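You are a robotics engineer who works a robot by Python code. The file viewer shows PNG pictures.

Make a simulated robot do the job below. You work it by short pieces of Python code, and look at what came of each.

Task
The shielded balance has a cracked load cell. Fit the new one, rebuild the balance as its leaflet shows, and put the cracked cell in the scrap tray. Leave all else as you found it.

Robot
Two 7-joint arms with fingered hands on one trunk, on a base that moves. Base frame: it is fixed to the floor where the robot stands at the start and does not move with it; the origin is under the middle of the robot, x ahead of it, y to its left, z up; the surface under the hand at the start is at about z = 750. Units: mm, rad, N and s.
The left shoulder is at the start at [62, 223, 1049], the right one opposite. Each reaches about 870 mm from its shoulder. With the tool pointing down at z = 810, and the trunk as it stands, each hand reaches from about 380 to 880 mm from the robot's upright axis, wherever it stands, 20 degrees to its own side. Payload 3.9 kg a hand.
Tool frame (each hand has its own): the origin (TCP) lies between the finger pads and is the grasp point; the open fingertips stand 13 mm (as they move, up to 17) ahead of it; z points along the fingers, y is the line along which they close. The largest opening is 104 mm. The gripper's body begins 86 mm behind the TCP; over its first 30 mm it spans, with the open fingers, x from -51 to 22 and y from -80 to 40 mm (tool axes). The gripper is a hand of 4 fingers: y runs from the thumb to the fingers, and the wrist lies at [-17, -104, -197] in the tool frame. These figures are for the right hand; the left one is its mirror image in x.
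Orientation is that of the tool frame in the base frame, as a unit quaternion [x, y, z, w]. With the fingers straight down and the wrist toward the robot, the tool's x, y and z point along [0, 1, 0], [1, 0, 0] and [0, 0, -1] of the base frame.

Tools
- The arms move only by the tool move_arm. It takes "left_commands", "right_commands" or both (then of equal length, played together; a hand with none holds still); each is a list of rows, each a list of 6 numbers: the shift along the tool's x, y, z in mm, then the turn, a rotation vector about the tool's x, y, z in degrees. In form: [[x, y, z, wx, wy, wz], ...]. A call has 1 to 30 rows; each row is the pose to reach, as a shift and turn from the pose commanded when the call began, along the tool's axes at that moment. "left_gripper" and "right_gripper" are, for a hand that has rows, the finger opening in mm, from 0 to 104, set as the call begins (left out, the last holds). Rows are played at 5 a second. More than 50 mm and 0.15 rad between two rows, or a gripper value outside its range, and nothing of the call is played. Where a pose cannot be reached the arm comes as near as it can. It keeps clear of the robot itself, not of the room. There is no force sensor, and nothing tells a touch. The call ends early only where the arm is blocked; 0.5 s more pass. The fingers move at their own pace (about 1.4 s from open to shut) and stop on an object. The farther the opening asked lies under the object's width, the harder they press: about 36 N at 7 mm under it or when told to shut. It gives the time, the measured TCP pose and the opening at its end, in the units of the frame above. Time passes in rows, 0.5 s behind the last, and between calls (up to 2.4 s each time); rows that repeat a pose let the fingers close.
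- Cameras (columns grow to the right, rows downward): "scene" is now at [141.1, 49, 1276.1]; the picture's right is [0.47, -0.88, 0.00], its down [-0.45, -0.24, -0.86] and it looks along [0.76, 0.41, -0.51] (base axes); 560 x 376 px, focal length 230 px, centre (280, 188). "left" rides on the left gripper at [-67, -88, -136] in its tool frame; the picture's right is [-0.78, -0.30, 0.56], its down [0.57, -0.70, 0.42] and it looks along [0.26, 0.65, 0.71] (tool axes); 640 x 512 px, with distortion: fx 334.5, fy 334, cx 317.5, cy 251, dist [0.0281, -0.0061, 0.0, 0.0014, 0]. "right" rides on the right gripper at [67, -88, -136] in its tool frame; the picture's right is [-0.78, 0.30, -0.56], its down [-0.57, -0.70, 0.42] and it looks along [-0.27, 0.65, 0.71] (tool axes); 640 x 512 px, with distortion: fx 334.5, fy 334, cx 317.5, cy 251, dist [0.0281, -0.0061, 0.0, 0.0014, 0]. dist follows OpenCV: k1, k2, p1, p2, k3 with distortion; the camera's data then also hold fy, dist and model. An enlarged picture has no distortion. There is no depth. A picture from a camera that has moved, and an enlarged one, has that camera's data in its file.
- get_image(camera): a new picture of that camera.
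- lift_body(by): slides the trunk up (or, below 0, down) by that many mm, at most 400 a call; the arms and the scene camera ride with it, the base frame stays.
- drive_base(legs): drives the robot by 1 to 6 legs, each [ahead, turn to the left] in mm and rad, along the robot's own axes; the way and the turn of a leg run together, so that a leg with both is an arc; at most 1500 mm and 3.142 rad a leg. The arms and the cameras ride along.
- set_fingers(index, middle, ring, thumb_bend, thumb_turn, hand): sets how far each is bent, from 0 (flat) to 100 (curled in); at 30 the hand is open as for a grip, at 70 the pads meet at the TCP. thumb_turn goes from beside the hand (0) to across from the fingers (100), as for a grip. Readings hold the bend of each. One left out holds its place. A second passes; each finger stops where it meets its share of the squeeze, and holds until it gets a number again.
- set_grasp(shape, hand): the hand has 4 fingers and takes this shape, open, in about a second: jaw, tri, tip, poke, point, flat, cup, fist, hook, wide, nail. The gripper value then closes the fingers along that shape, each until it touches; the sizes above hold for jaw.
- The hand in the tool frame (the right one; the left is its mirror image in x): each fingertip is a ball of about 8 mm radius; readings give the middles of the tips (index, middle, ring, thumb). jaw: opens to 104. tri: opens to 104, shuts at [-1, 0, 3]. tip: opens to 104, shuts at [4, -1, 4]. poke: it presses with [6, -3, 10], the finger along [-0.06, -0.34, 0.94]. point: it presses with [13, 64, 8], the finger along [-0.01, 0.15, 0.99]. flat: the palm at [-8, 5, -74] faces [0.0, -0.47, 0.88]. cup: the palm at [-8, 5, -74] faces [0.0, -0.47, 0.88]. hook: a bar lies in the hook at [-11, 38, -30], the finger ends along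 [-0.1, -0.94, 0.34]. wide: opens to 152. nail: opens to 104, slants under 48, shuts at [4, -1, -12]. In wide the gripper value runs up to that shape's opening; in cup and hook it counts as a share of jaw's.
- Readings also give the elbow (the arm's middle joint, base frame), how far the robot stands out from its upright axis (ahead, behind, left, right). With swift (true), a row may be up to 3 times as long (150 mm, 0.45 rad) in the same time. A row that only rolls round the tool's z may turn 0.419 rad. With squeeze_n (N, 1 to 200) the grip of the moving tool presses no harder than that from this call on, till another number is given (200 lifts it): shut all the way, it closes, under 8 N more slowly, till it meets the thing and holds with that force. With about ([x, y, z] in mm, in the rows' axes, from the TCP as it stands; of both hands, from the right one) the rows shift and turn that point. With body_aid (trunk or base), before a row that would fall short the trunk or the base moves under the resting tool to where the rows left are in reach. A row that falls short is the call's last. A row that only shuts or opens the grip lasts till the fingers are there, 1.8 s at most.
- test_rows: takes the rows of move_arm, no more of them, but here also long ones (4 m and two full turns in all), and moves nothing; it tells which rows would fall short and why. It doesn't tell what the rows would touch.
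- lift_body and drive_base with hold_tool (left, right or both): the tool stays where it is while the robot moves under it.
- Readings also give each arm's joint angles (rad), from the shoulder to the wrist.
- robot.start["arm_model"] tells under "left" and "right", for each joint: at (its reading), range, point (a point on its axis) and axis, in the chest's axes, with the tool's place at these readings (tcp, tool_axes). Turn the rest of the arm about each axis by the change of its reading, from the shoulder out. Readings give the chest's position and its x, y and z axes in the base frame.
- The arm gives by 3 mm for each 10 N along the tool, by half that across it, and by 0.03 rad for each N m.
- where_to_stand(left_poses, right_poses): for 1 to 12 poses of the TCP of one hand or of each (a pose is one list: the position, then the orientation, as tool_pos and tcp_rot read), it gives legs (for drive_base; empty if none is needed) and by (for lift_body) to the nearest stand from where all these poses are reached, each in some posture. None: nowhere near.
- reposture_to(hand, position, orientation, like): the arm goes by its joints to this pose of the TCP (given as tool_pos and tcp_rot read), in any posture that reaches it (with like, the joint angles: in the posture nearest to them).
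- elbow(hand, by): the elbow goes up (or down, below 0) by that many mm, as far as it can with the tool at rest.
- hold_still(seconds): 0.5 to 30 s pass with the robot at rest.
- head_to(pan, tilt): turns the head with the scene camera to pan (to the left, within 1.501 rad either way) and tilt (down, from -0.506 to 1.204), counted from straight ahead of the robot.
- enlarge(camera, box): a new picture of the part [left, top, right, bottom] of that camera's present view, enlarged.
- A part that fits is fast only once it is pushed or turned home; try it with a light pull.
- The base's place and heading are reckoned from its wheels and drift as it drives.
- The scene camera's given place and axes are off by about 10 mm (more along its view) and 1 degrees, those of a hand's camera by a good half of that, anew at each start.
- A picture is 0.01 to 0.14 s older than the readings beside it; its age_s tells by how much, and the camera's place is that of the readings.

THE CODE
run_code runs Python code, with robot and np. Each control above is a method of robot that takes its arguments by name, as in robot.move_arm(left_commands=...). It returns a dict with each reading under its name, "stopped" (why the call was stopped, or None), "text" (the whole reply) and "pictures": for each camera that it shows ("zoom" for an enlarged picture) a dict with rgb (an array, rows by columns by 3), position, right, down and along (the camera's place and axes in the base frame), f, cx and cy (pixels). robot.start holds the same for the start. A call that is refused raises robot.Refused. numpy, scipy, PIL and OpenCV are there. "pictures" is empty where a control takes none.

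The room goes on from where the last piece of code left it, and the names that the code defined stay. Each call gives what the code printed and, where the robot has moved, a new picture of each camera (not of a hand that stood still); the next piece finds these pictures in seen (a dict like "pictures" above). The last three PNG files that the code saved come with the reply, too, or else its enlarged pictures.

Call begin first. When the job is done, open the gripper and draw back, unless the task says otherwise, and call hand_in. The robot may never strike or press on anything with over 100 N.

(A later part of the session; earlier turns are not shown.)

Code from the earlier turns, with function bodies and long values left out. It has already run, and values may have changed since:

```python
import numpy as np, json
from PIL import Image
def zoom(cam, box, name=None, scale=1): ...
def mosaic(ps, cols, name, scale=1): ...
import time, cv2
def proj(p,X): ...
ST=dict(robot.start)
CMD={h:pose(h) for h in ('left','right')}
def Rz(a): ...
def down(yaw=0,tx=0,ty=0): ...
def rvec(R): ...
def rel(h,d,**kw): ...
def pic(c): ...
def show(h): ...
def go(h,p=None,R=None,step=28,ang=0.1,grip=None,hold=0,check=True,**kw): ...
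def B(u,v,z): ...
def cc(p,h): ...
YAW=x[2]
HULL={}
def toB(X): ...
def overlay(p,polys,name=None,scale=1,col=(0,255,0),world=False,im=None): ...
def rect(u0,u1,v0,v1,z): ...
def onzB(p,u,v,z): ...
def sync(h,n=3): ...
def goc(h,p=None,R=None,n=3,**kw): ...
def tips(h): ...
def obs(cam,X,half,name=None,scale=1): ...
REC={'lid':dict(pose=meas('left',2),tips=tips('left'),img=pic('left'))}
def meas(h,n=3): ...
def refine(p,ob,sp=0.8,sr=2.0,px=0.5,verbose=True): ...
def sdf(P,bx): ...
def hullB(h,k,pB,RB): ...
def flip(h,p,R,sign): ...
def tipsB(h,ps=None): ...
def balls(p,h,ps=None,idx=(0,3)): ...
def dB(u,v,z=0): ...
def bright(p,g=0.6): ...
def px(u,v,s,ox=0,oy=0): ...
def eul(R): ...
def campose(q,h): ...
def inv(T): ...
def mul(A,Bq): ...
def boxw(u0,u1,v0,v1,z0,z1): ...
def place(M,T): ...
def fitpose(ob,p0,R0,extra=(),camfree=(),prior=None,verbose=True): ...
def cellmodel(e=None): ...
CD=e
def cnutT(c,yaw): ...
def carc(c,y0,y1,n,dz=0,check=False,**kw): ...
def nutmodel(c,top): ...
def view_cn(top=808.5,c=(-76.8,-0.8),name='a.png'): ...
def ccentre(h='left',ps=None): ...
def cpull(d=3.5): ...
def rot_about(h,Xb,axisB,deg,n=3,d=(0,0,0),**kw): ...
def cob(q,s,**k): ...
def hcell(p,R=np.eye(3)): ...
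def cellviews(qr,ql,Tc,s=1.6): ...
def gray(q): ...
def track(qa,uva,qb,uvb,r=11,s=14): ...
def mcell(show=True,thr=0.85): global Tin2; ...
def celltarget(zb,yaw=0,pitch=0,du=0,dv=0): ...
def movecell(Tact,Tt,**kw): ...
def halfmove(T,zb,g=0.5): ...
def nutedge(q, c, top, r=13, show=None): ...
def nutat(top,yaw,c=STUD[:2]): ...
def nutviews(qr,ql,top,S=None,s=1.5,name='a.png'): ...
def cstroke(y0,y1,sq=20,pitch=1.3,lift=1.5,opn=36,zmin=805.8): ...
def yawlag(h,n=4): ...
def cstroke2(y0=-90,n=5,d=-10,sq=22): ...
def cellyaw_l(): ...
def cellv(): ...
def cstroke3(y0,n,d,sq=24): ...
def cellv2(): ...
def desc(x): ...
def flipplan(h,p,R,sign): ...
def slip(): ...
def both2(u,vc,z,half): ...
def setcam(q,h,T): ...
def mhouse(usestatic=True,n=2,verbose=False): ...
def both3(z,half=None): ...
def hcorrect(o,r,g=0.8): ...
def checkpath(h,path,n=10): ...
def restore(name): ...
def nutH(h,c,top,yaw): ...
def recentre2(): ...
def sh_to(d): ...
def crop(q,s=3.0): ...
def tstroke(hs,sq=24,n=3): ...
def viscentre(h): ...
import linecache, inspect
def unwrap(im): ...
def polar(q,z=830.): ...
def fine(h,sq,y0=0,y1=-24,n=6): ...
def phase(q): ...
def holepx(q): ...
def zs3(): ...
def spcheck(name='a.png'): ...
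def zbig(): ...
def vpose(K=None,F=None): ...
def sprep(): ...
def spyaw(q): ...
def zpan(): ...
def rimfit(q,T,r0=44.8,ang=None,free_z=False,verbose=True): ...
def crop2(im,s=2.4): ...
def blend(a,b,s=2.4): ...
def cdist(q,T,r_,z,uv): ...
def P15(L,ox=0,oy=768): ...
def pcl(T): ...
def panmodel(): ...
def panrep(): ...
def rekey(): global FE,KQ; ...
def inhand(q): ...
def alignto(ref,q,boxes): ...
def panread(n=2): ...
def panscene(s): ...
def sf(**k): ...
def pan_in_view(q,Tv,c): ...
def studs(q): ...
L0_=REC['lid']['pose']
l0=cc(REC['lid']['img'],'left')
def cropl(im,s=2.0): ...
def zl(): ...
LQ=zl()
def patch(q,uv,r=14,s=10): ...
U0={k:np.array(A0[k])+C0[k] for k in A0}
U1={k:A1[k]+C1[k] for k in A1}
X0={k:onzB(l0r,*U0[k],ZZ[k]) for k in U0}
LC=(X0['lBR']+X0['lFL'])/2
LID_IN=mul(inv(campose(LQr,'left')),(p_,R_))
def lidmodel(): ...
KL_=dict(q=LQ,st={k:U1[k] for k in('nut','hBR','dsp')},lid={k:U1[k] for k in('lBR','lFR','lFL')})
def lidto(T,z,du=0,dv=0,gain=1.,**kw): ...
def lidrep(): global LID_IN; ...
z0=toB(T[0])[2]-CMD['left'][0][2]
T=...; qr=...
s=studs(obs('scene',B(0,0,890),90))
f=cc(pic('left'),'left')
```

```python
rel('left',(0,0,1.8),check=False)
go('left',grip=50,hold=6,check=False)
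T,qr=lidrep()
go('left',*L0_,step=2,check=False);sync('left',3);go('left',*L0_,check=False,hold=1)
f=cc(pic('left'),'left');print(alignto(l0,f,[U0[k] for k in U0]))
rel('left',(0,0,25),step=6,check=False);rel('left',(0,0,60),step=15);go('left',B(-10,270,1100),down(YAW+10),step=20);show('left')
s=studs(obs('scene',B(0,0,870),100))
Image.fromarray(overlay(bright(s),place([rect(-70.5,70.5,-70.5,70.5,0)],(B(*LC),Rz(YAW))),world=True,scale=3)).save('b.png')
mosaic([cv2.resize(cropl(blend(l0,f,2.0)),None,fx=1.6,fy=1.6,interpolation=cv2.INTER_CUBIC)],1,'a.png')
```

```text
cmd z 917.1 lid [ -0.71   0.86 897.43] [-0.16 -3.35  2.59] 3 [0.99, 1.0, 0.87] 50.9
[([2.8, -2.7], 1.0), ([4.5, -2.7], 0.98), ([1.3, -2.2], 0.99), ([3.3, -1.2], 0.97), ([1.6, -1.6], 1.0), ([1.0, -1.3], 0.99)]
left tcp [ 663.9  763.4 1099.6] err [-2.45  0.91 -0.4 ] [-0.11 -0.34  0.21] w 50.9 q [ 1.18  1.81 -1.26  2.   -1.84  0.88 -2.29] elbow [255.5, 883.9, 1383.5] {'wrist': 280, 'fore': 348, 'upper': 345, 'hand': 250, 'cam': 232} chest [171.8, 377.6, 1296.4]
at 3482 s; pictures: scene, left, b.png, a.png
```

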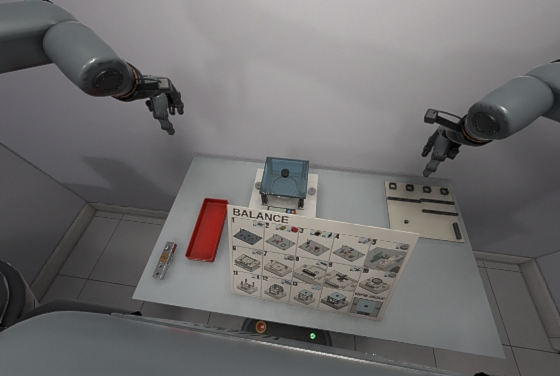

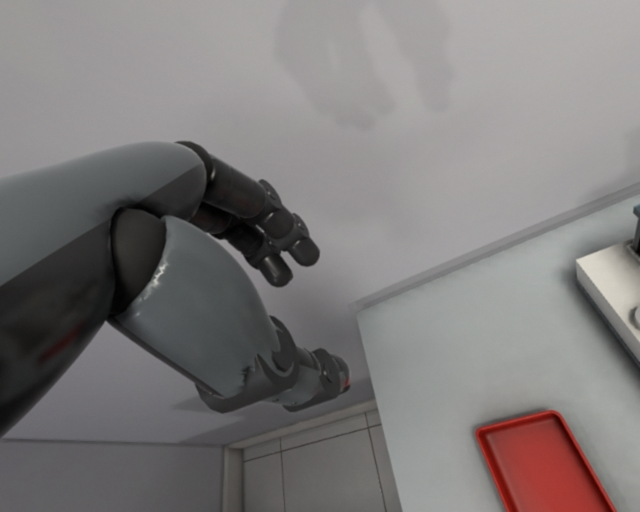

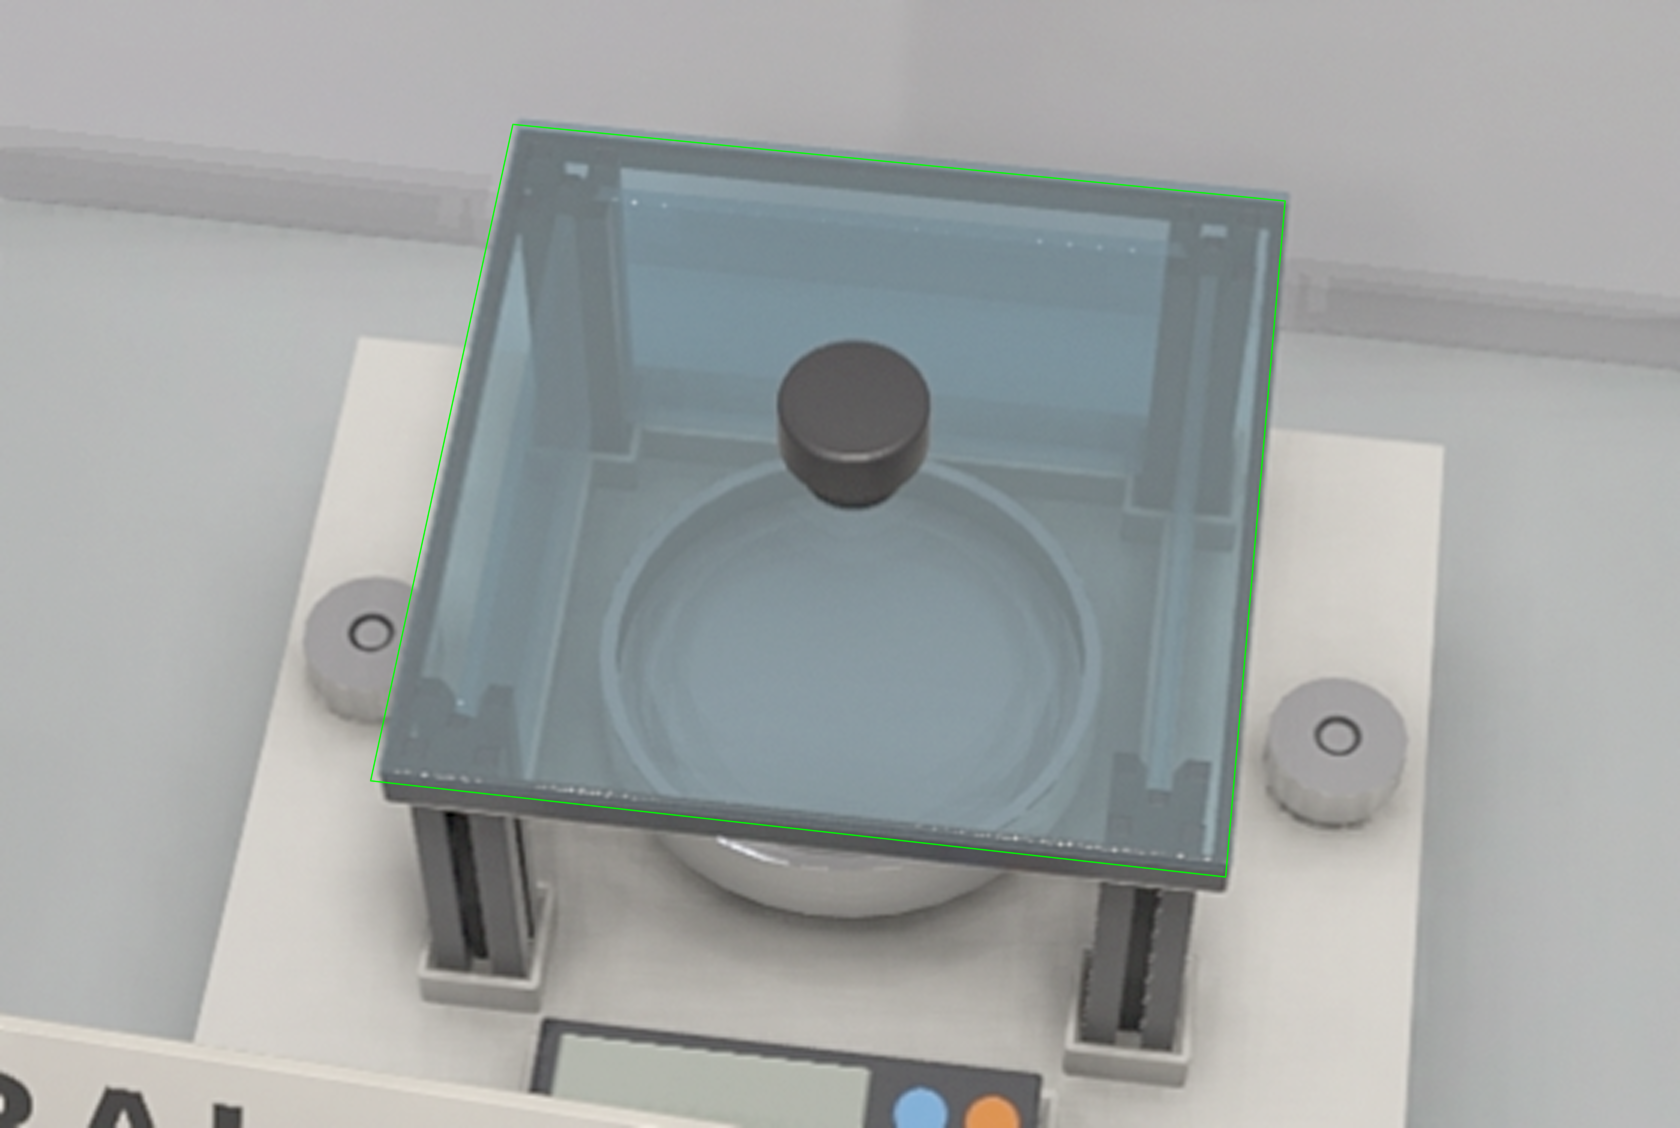

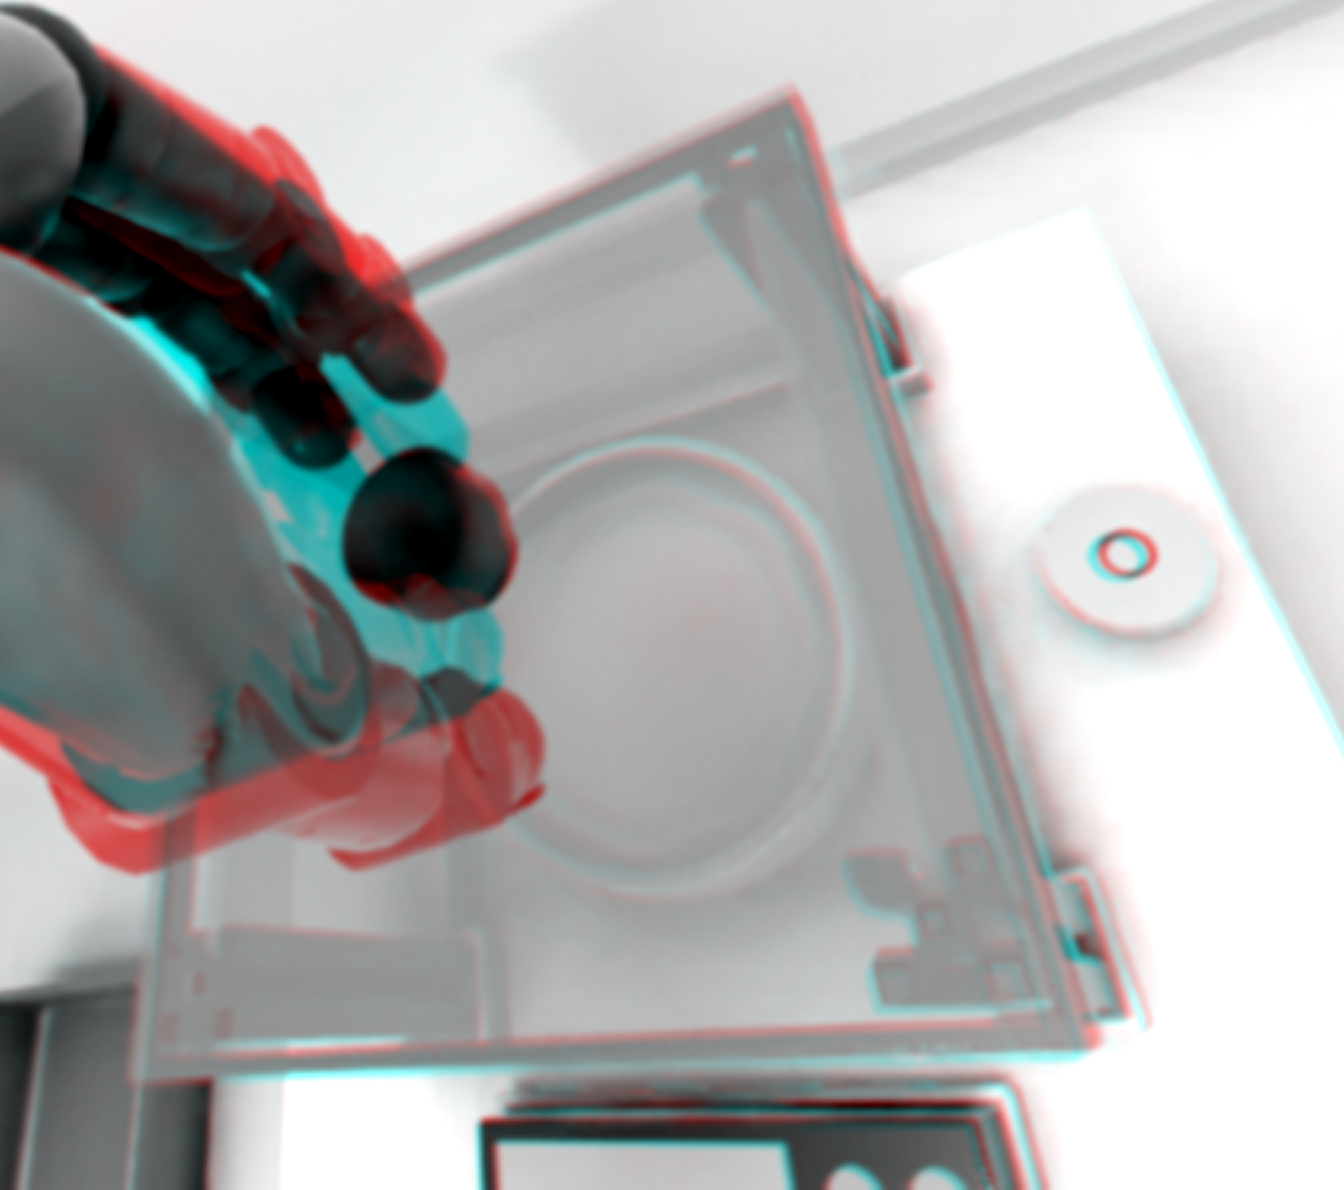

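```python
ks=sorted([k for k in linecache.cache if k.startswith('code')],key=lambda s:int(s[4:]));src={k:''.join(linecache.cache[k][2]) for k in ks}
sel=[k for k in ks if "'old_park'" in src[k] or "REC['old']" in src[k]]
for k in sel[:-1]:
    i=ks.index(k)
    print('#####',k);print(src[k][:1500])
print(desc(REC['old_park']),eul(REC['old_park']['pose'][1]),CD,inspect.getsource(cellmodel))
go('left',B(-50,220,1130),down(YAW+10),step=20)
flip('left',B(-50,220,1130),down(YAW-90),1);show('left')
mosaic([bright(REC['old_park'][k]) for k in('img','img_open')],2,'a.png',1.4)
```

```text
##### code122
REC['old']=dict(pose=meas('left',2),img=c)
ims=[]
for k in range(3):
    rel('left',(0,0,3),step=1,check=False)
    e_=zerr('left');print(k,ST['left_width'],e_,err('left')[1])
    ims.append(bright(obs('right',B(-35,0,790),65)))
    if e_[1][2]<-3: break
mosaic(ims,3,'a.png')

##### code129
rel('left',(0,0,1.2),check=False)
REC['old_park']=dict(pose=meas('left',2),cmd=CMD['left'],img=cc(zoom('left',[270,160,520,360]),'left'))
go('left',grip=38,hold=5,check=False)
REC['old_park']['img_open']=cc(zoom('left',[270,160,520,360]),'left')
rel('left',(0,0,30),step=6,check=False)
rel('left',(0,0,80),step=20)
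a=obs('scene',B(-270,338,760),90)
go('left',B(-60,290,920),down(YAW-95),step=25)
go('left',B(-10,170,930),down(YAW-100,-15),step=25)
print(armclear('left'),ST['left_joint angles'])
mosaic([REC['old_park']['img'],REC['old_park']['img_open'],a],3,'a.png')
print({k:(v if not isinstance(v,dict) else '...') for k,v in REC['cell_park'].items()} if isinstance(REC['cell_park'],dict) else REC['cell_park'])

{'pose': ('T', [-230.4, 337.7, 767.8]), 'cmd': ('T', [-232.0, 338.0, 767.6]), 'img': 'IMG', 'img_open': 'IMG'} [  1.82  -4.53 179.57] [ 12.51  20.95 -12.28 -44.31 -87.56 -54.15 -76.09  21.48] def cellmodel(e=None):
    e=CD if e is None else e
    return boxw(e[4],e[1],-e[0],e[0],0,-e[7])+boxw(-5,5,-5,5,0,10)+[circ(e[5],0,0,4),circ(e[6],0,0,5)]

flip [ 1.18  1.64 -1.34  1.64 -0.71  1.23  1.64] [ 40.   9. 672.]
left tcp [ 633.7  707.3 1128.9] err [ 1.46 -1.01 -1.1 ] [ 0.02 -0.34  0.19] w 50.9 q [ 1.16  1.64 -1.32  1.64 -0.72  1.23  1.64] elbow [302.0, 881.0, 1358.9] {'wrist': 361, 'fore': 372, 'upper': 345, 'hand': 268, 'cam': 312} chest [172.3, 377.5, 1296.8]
at 3487 s; pictures: scene, left, a.png
```

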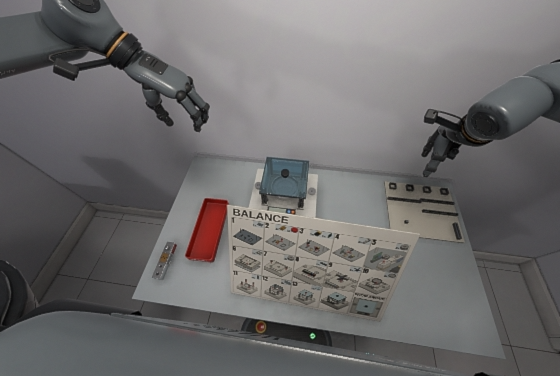

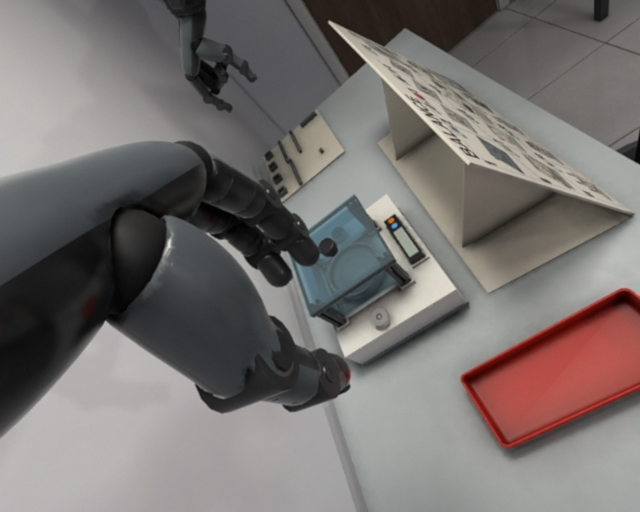

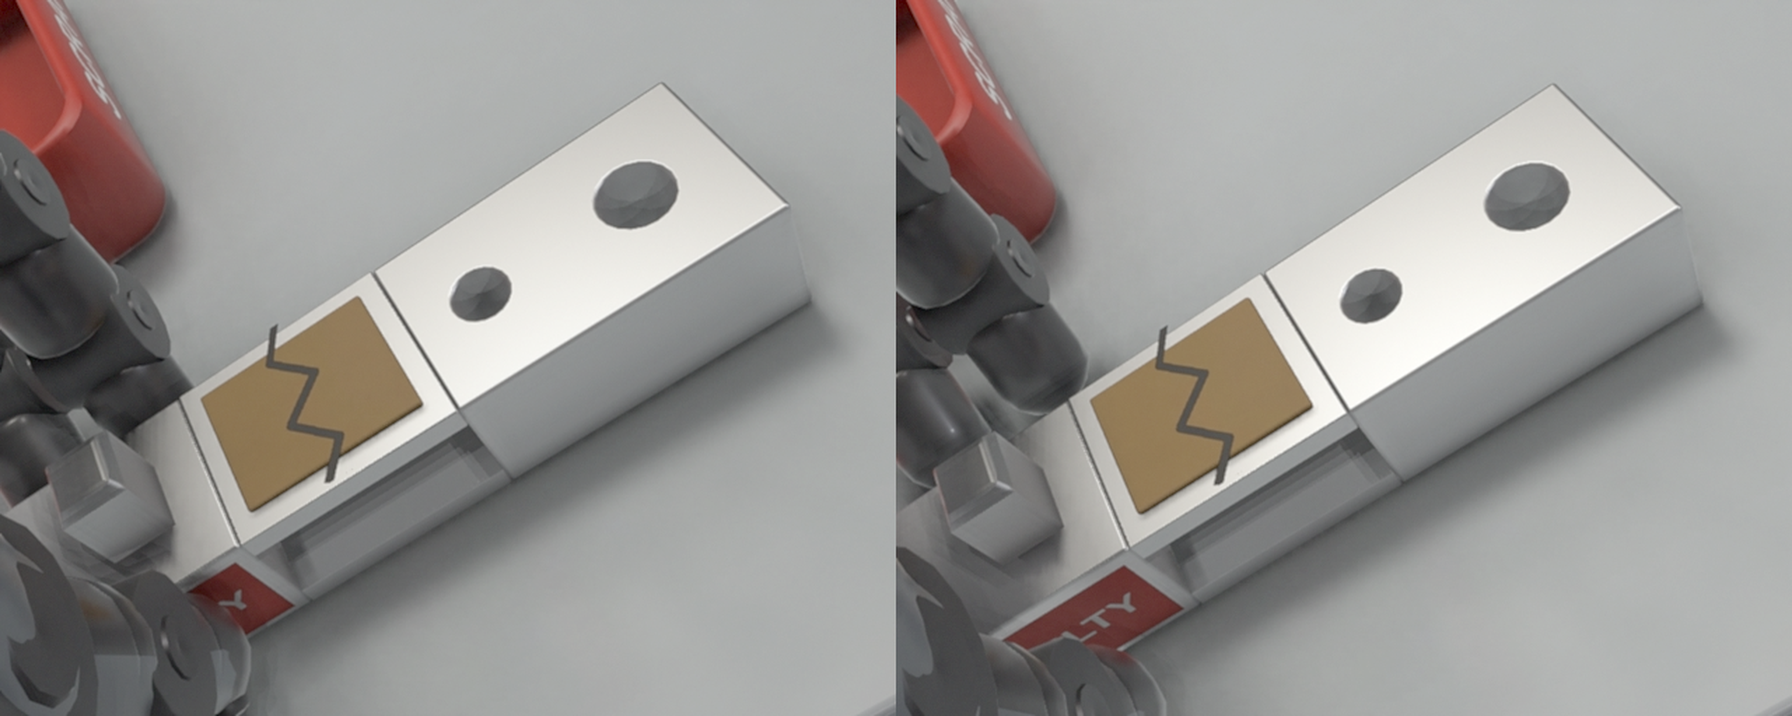

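```python
io=REC['old_park']['img_open']
oc=[((CD[4],-12.5,0),1553,84),((CD[4],12.5,0),1680,208),((CD[3],-12.5,0),1265,274),((CD[3],12.5,0),1350,410),((CD[2],12.5,0),1129,548),((CD[4],12.5,-CD[7]),1702,301),((CD[2],-12.5,0),1070,400)]
p_,R_,_=fitpose([(io,X,px(u,v,1.4,896)) for X,u,v in oc],B(-236,338,772.5),Rz(YAW),prior=lambda p,R,e:np.r_[(p[2]-772.3)*2,R[2,:2]*300]);OLD=(p_,Rz(YAW+eul(R_)[0]));print(toB(p_),eul(R_))
go('left',grip=38,hold=2,check=False)
go('left',B(-120,310,980),down(YAW-90),step=20);TQ1=cc(pic('left'),'left')
go('left',B(-160,300,880),down(YAW-90),step=16);show('left');TQ2=cc(pic('left'),'left')
TR=[rect(-270,-48,188,277,785)]
mosaic([overlay(x,TR,scale=1.5,col=(255,255,0),im=overlay(bright(x),place(cellmodel(),OLD),world=True,scale=1.5)) for x in (TQ1,TQ2)],2,'a.png')
```

```text
res [0.8 0.6 0.2 0.6 1.  0.2 0.9] extra []
[-233.26  339.45  772.74] [-1.15  0.03 -0.04]
left tcp [515.3 774.9 878.7] err [ 1.37 -0.52 -1.3 ] [-0.12  0.11 -0.04] w 36.8 q [ 0.63  1.62 -1.49  1.63 -0.56  0.84  1.01] elbow [263.6, 894.9, 1307.2] {'wrist': 250, 'fore': 302, 'upper': 344, 'hand': 195, 'cam': 263} chest [172.2, 377.6, 1296.8]
at 3493 s; pictures: scene, left, a.png
```

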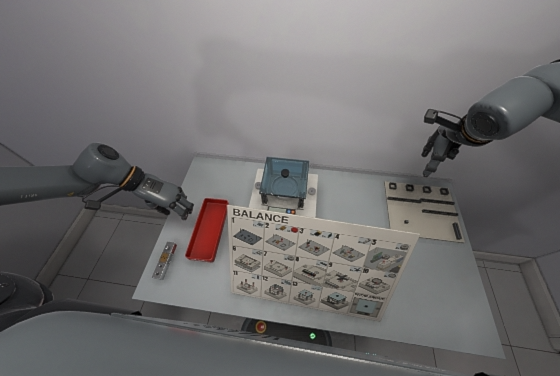

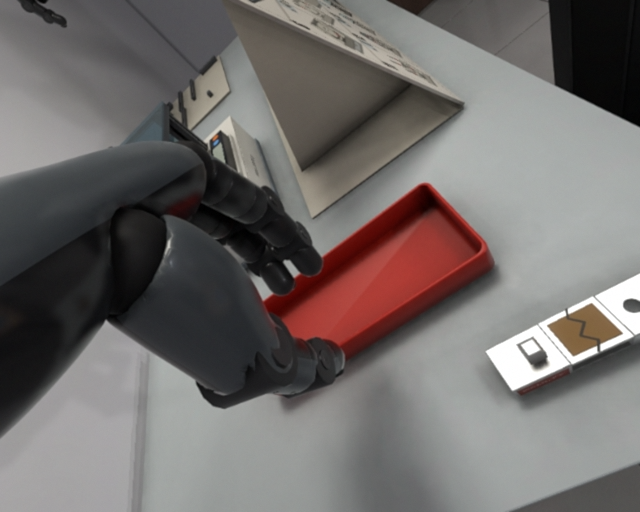

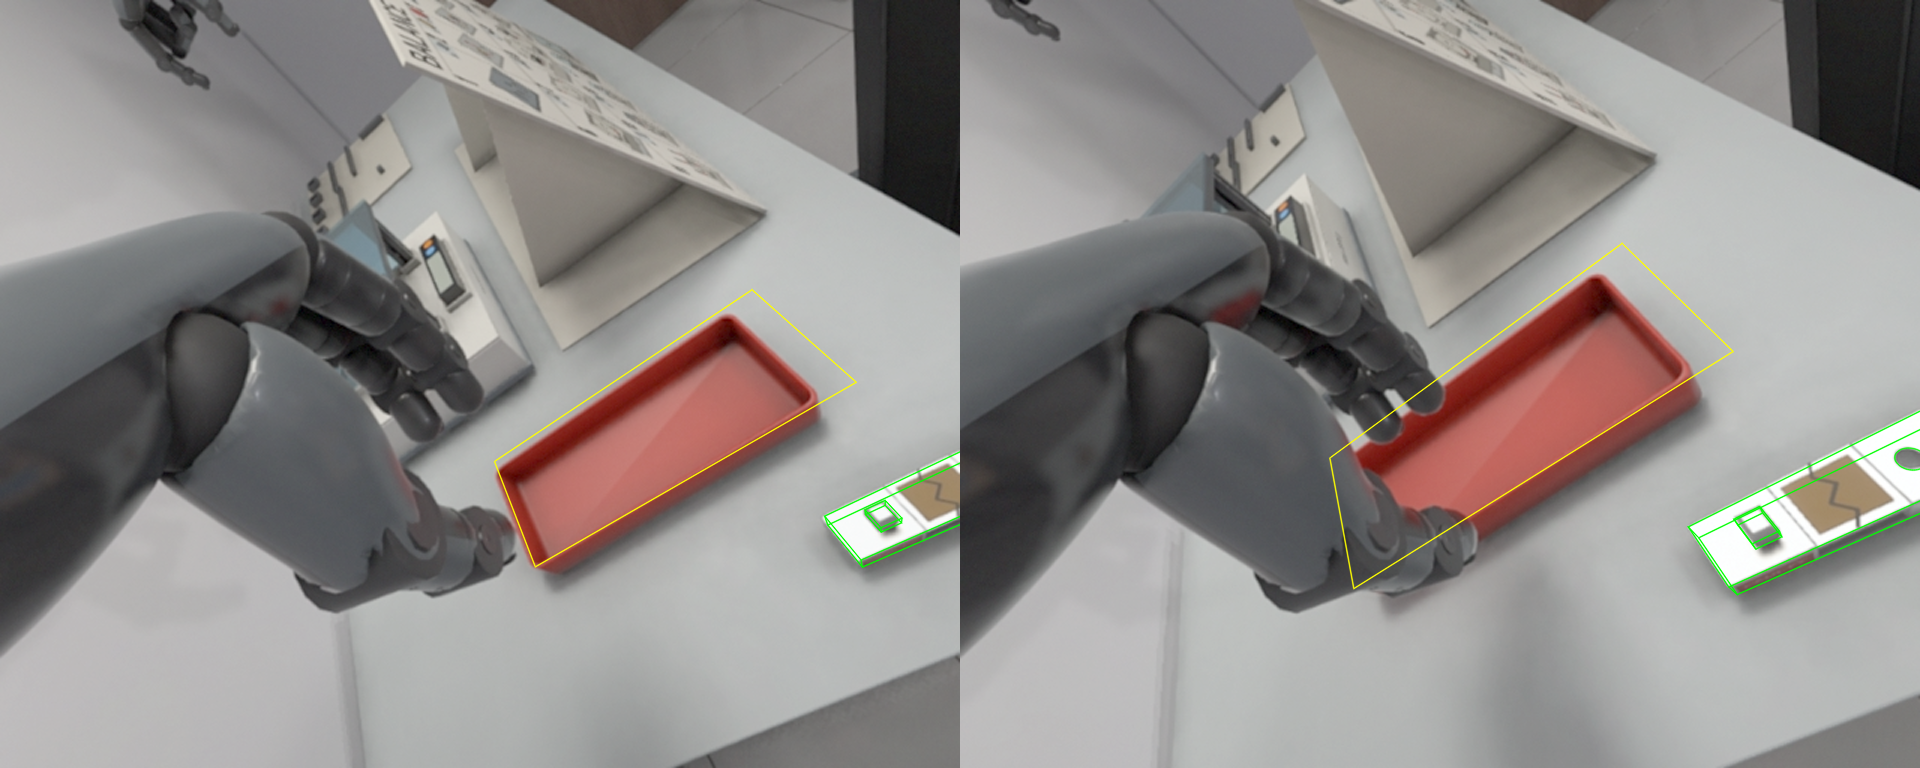

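```python
def TP(su,sv,t): return lambda e:(su*e[0],sv*e[1],0 if t else -e[2])
ob=[(TQ1,TP(-1,-1,1),px(729,312,1.5)),(TQ1,TP(-1,1,1),px(819,393,1.5)),(TQ1,TP(1,-1,1),px(496,466,1.5)),(TQ1,TP(1,1,1),px(537,571,1.5)),(TQ1,TP(-1,1,0),px(824,417,1.5)),(TQ1,TP(1,1,0),px(554,580,1.5)),
    (TQ2,TP(-1,-1,1),px(1599,271,1.5,960)),(TQ2,TP(-1,1,1),px(1694,366,1.5,960)),(TQ2,TP(-1,1,0),px(1705,398,1.5,960))]
p_,R_,e_=fitpose(ob,B(-150,232,778),Rz(YAW),extra=(100,43,27),prior=lambda p,R,e:np.r_[(p[2]-e[2]-751)*2,R[2,:2]*500]);print(toB(p_),eul(R_))
TRAY=(p_,Rz(YAW+eul(R_)[0]));TE=e_
def traymodel(): return boxw(-TE[0],TE[0],-TE[1],TE[1],0,-TE[2])+[rect(-TE[0]+4,TE[0]-4,-TE[1]+4,TE[1]-4,0)]
s=obs('scene',TRAY[0],140);q=obs('left',TRAY[0]+dB(-50,0,-10),70)
mosaic([overlay(bright(x),place(traymodel(),TRAY),world=True,scale=1.5) for x in (q,s)],2,'a.png')
# grip on the front block
GR=down(-90);CGL=(np.array([-57,0,-9.])-GR@np.array([1.5,-0.5,3]),GR)
W=[(-TE[0],TE[0],TE[1]-4.5,TE[1],-TE[2],0),(-TE[0],TE[0],-TE[1],-TE[1]+4.5,-TE[2],0),(TE[0]-4.5,TE[0],-TE[1],TE[1],-TE[2],0),(-TE[0],-TE[0]+4.5,-TE[1],TE[1],-TE[2],0)]
for dv in (-6,-3,0,3,6):
    Tc=mul((np.array([33,dv,-TE[2]+3+21.5]),np.eye(3)),CGL)
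    print(dv,[sdf(hullB('left',k,*Tc),W).min(0).round(1)[:2] for k in('tri25','tri35','tri38')])
Tg=mul(OLD,CGL);Tt=mul(mul(TRAY,(np.array([33,0,-TE[2]+3+21.5]),np.eye(3))),CGL)
checkpath('left',[(Tg[0]+[0,0,90],Tg[1]),Tg,(Tg[0]+[0,0,70],Tg[1]),(Tt[0]+[0,0,70],Tt[1]),Tt])
```

```text
res [0.5 1.6 5.4 0.9 1.4 1.7 1.8 1.9 0.6] extra [103.67  40.72  31.24]
[-148.73  234.86  782.15] [ 1.7  -0.03  0.01]
-6 [array([ 2.9, -2.1]), array([-0.7, -2. ]), array([-0.9, -2.2])]
-3 [array([-0.1, -1.7]), array([-2. , -1.8]), array([-2. , -1.7])]
0 [array([-1.1, -2.1]), array([-1.7, -2. ]), array([-1.7, -2.2])]
3 [array([-2.1, -1.5]), array([-2. , -1.8]), array([-2.2, -1.7])]
6 [array([-1.7, -2.1]), array([-1.8, -2. ]), array([-1.7, -2.2])]
left [-292.  340.  857.] [ 0.37  1.85 -1.56  1.85 -0.34  0.71  0.57] 197.0
left [-292.  340.  767.] [ 0.32  1.57 -1.59  1.6  -0.29  0.66  0.47] 231.0
left [-292.  340.  837.] [ 0.36  1.79 -1.57  1.8  -0.33  0.69  0.55] 231.0
left [-174.  234.  839.] [ 0.65  1.52 -1.57  1.73 -0.61  0.62  1.1 ] 133.0
left [-174.  234.  769.] [ 0.56  1.34 -1.57  1.52 -0.55  0.59  0.98] 134.0
at 3493 s; pictures: a.png
```

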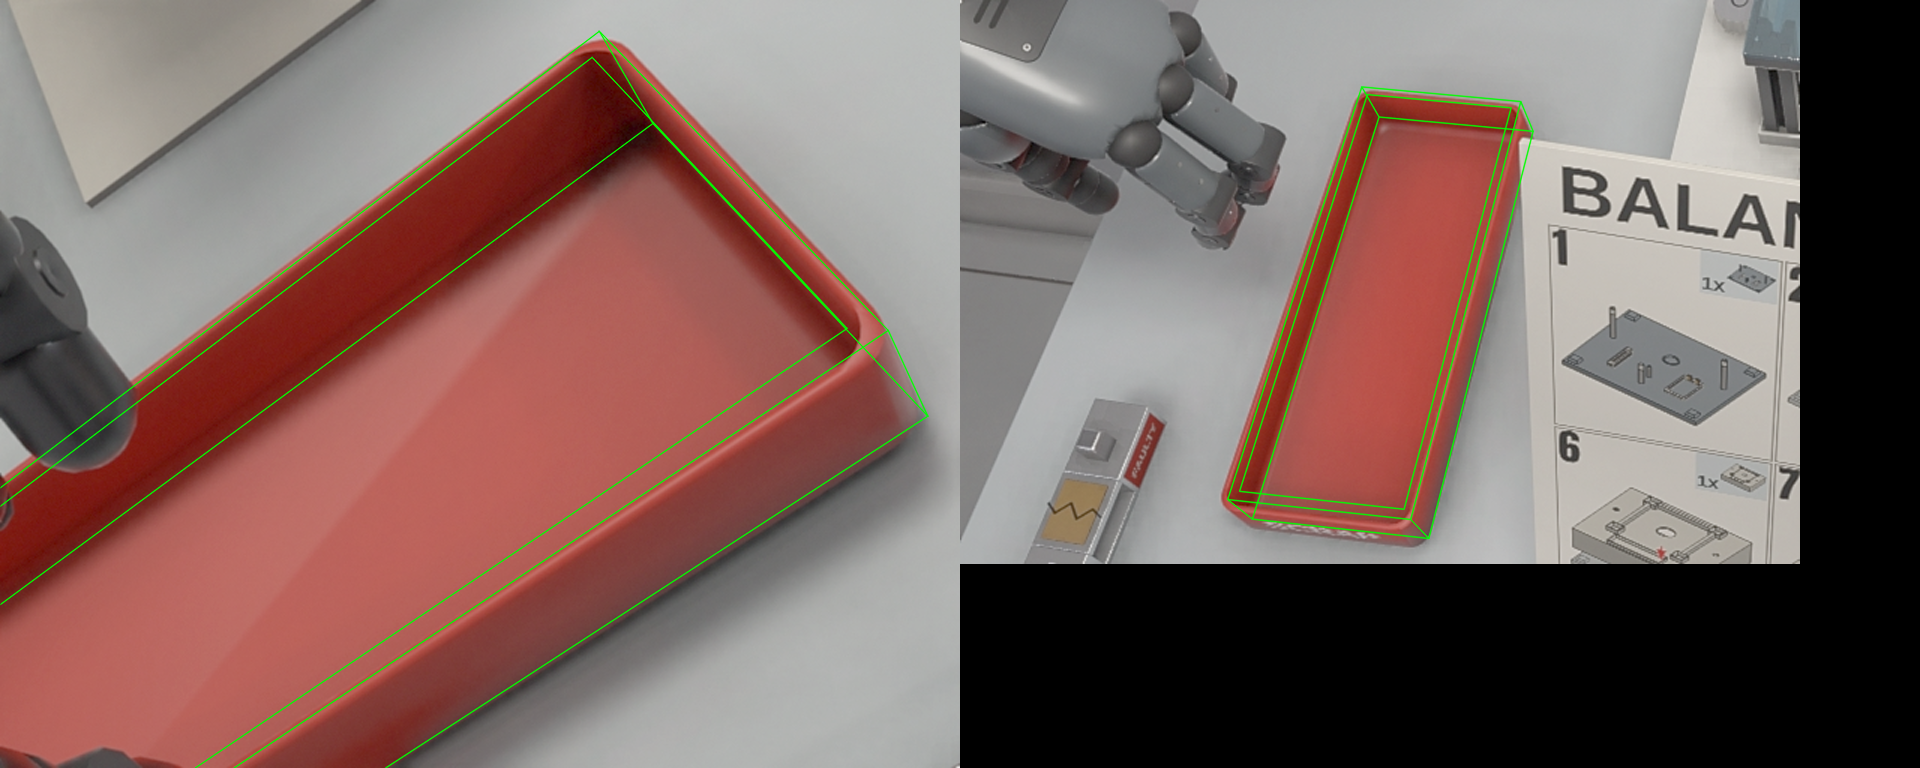

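```python
for k in('tri25','tri30','tri35','tri38','tip30','tip38'):
    H=HULL[k];print(k,[(z,int(H[abs(H[:,2]-z)<1.1][:,1].min()),int(H[abs(H[:,2]-z)<1.1][:,1].max())) for z in (10,6,2,-2,-6,-10,-14,-18,-22) if (abs(H[:,2]-z)<1.1).any()])
print(tips('left'))
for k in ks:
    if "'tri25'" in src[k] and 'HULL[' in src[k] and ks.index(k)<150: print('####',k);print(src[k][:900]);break
q2=obs('left',TRAY[0]+dB(-80,25,0),30,'a.png',2)
print([onzB(q,*px(u,v,1.5),782).round(1) for u,v in [(500,105),(500,118),(200,330),(200,343),(600,527),(600,545),(300,720),(300,738)]])
```

```text
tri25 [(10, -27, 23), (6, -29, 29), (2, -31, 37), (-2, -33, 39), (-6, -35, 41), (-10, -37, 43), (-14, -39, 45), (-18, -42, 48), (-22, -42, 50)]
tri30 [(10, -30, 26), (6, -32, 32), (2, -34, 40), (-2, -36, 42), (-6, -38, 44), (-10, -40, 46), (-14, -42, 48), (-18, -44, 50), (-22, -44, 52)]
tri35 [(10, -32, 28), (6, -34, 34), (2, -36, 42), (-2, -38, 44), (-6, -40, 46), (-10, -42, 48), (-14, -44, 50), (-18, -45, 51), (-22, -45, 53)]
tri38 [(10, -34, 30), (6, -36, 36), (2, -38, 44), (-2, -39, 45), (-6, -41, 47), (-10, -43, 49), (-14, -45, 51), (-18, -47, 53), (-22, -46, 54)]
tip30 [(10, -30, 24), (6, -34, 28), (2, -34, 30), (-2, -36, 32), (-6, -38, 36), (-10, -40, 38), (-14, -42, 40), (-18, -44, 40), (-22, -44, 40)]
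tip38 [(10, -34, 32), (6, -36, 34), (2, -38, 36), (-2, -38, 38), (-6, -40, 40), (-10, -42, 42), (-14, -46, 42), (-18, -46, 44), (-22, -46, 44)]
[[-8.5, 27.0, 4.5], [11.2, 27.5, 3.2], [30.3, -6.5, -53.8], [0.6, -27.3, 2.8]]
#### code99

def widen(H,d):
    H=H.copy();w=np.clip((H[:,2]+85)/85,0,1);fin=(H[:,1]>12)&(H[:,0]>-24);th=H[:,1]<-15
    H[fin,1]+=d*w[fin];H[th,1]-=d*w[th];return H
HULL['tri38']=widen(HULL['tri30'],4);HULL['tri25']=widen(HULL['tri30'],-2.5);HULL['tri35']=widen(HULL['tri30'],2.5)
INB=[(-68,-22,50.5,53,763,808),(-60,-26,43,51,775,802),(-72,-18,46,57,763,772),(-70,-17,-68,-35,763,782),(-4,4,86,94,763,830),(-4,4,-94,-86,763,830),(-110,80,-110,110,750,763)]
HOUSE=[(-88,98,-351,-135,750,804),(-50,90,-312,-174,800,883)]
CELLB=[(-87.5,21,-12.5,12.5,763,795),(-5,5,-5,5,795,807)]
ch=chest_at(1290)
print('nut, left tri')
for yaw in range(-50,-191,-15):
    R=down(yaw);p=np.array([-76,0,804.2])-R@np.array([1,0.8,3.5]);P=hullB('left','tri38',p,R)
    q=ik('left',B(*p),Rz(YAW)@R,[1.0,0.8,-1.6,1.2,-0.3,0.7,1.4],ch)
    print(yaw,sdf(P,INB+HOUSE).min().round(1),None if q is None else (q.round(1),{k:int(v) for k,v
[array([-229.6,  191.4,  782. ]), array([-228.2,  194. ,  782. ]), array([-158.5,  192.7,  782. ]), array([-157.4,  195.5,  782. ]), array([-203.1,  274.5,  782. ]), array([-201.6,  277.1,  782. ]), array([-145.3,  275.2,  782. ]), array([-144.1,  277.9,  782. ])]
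at 3493 s; pictures: a.png
```

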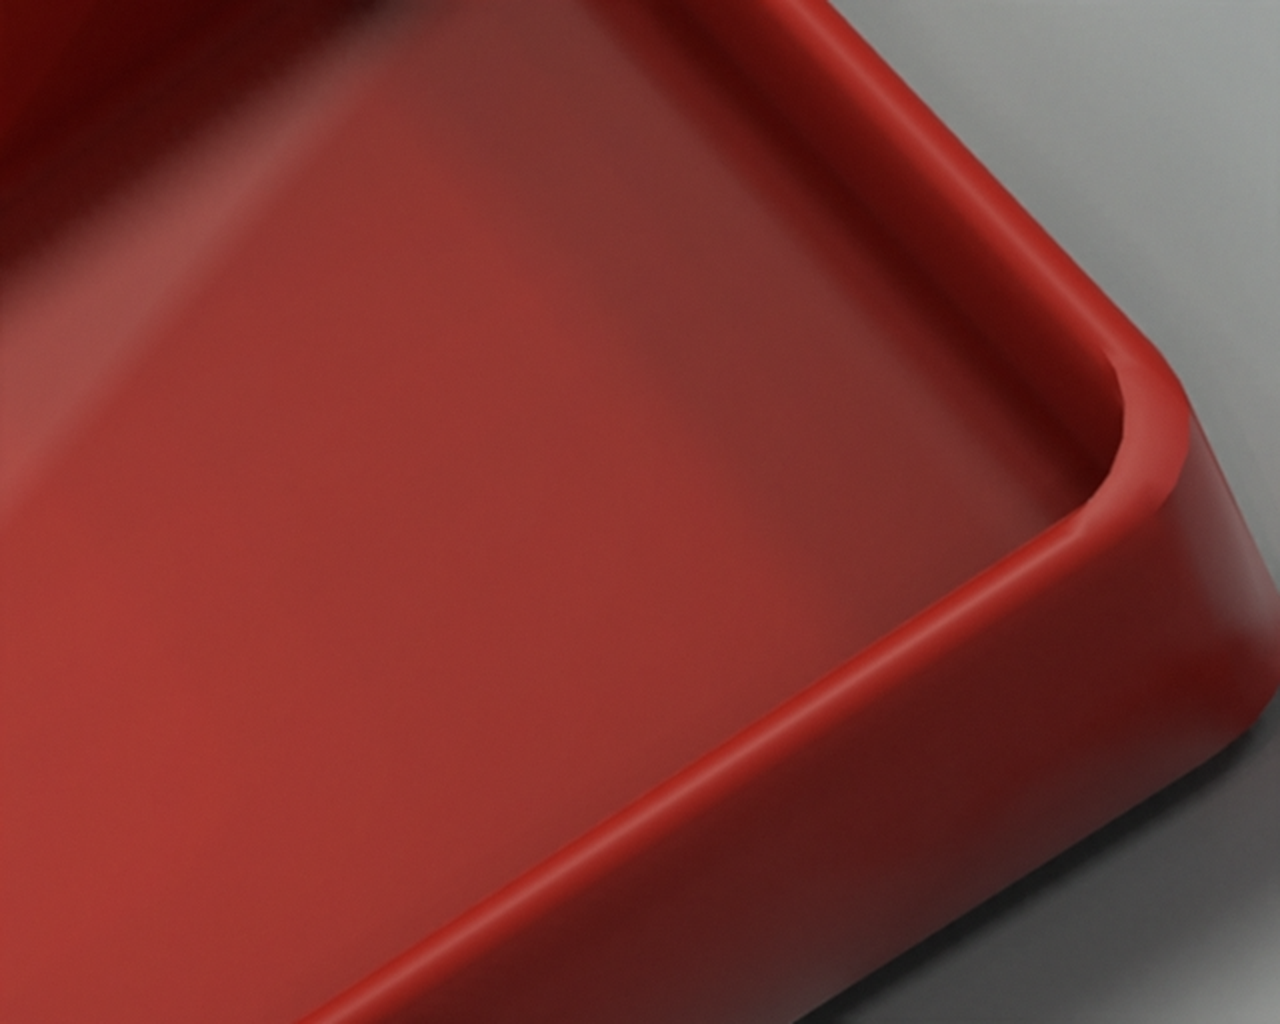

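```python
CGL=(np.array([-57.5,0,-5.8])-GR@np.array([1.0,-0.3,3.4]),GR);Tg=mul(OLD,CGL);print(toB(Tg[0]))
go('left',Tg[0]+[0,0,90],Tg[1],step=18)
goc('left',Tg[0]+[0,0,26],Tg[1],step=12);show('left')
def zc(): return cc(zoom('left',[200,200,460,408]),'left')
q=zc();print(tipsB('left').round(1))
Image.fromarray(overlay(q,balls(q,'left',idx=(0,1,3)),scale=2,col=(255,0,0),im=overlay(bright(q),place(cellmodel(),OLD),world=True,scale=2))).save('a.png')
```

```text
[-291.76  340.33  770.34]
left tcp [377.9 801.1 795.1] err [-0.57  0.44 -1.24] [-0.01  0.11  0.08] w 37.0 q [ 0.34  1.65 -1.59  1.67 -0.29  0.67  0.49] elbow [226.8, 895.8, 1301.2] {'wrist': 290, 'fore': 340, 'upper': 350, 'hand': 233, 'cam': 323} chest [172.2, 376.9, 1302.1]
[[-301.3  314.   790.6]
 [-281.6  313.1  791.9]
 [-261.8  346.8  848.8]
 [-291.2  368.1  792.3]]
at 3498 s; pictures: scene, left, a.png
```

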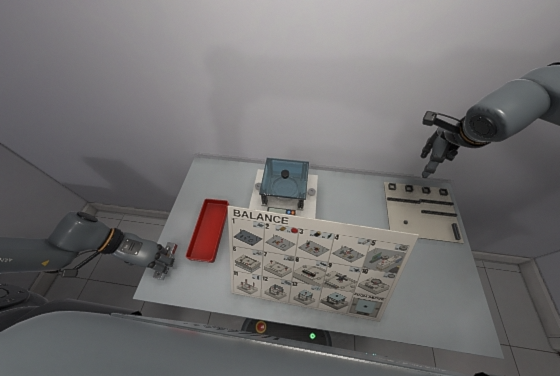

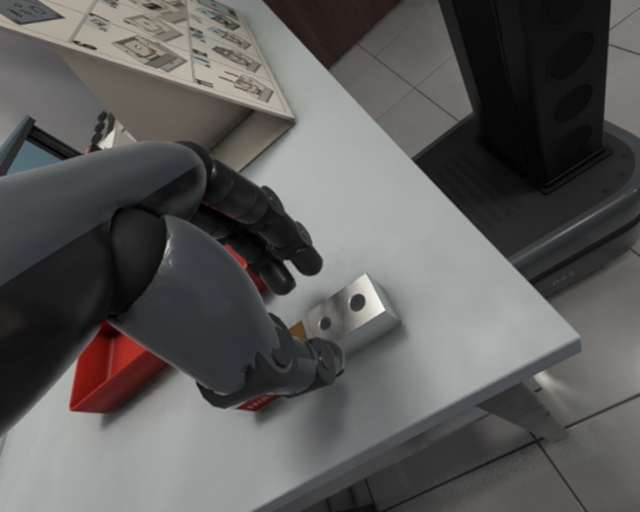

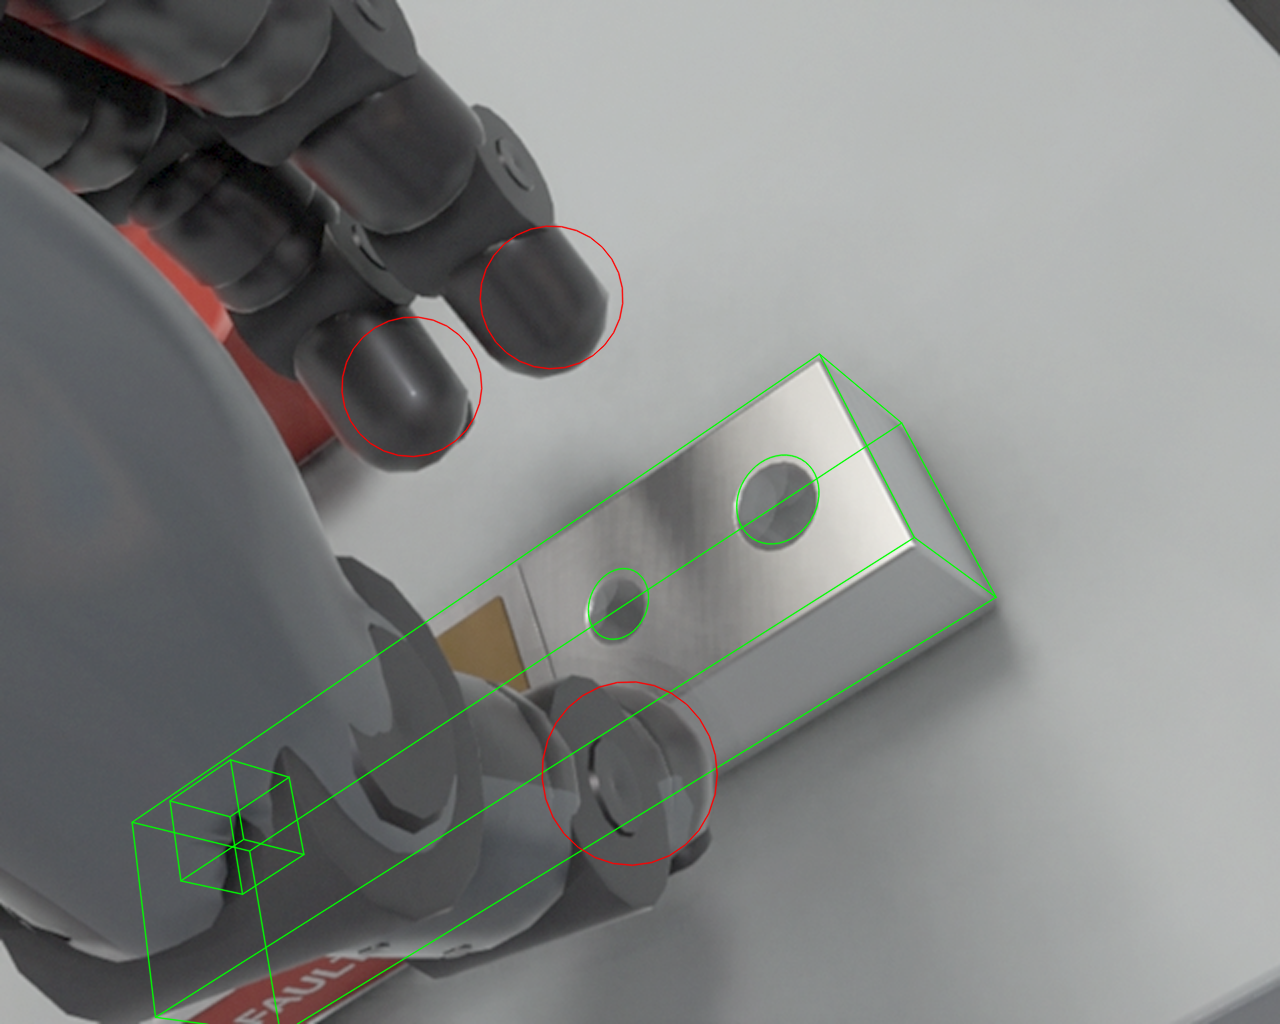

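```python
go('left',Tg[0]+dB(-0.5,0.5,0),Tg[1],step=5,check=False,hold=1);m=meas('left',2);print(toB(m[0]).round(1),tipsB('left',m)[[0,1,3]].round(1))
go('left',grip=5,hold=5,squeeze_n=12,check=False);print(ST['left_width'],tips('left'))
go('left',grip=5,hold=3,squeeze_n=24,check=False);print(ST['left_width'],tips('left'))
a=zc();OLD_IN=mul(inv(campose(a,'left')),OLD)
rel('left',(0,0,9),step=1.5,check=False,hold=2);print(ST['left_width'],tips('left'))
b=zc();s=obs('scene',OLD[0]+dB(-33,0,0),80);Tn=mul(campose(b,'left'),OLD_IN)
mosaic([overlay(bright(x),place(cellmodel(),T_),world=True) for x,T_ in ((a,OLD),(b,Tn),(s,Tn))],3,'a.png')
```

```text
[-290.7  341.1  769.7] [[-299.7  314.2  765.2]
 [-280.   313.4  766.6]
 [-289.7  368.4  766.9]]
20.2 [[-7.6, 17.4, 5.2], [12.4, 18.3, 4.0], [29.9, -6.0, -63.0], [0.0, -19.8, 2.7]]
18.2 [[-7.7, 16.8, 4.4], [12.4, 18.3, 4.0], [30.5, -3.3, -64.3], [1.0, -18.7, 3.0]]
18.1 [[-7.7, 16.8, 4.4], [12.4, 18.3, 4.0], [30.5, -3.3, -64.3], [0.9, -18.7, 1.7]]
at 3505 s; pictures: scene, left, a.png
```

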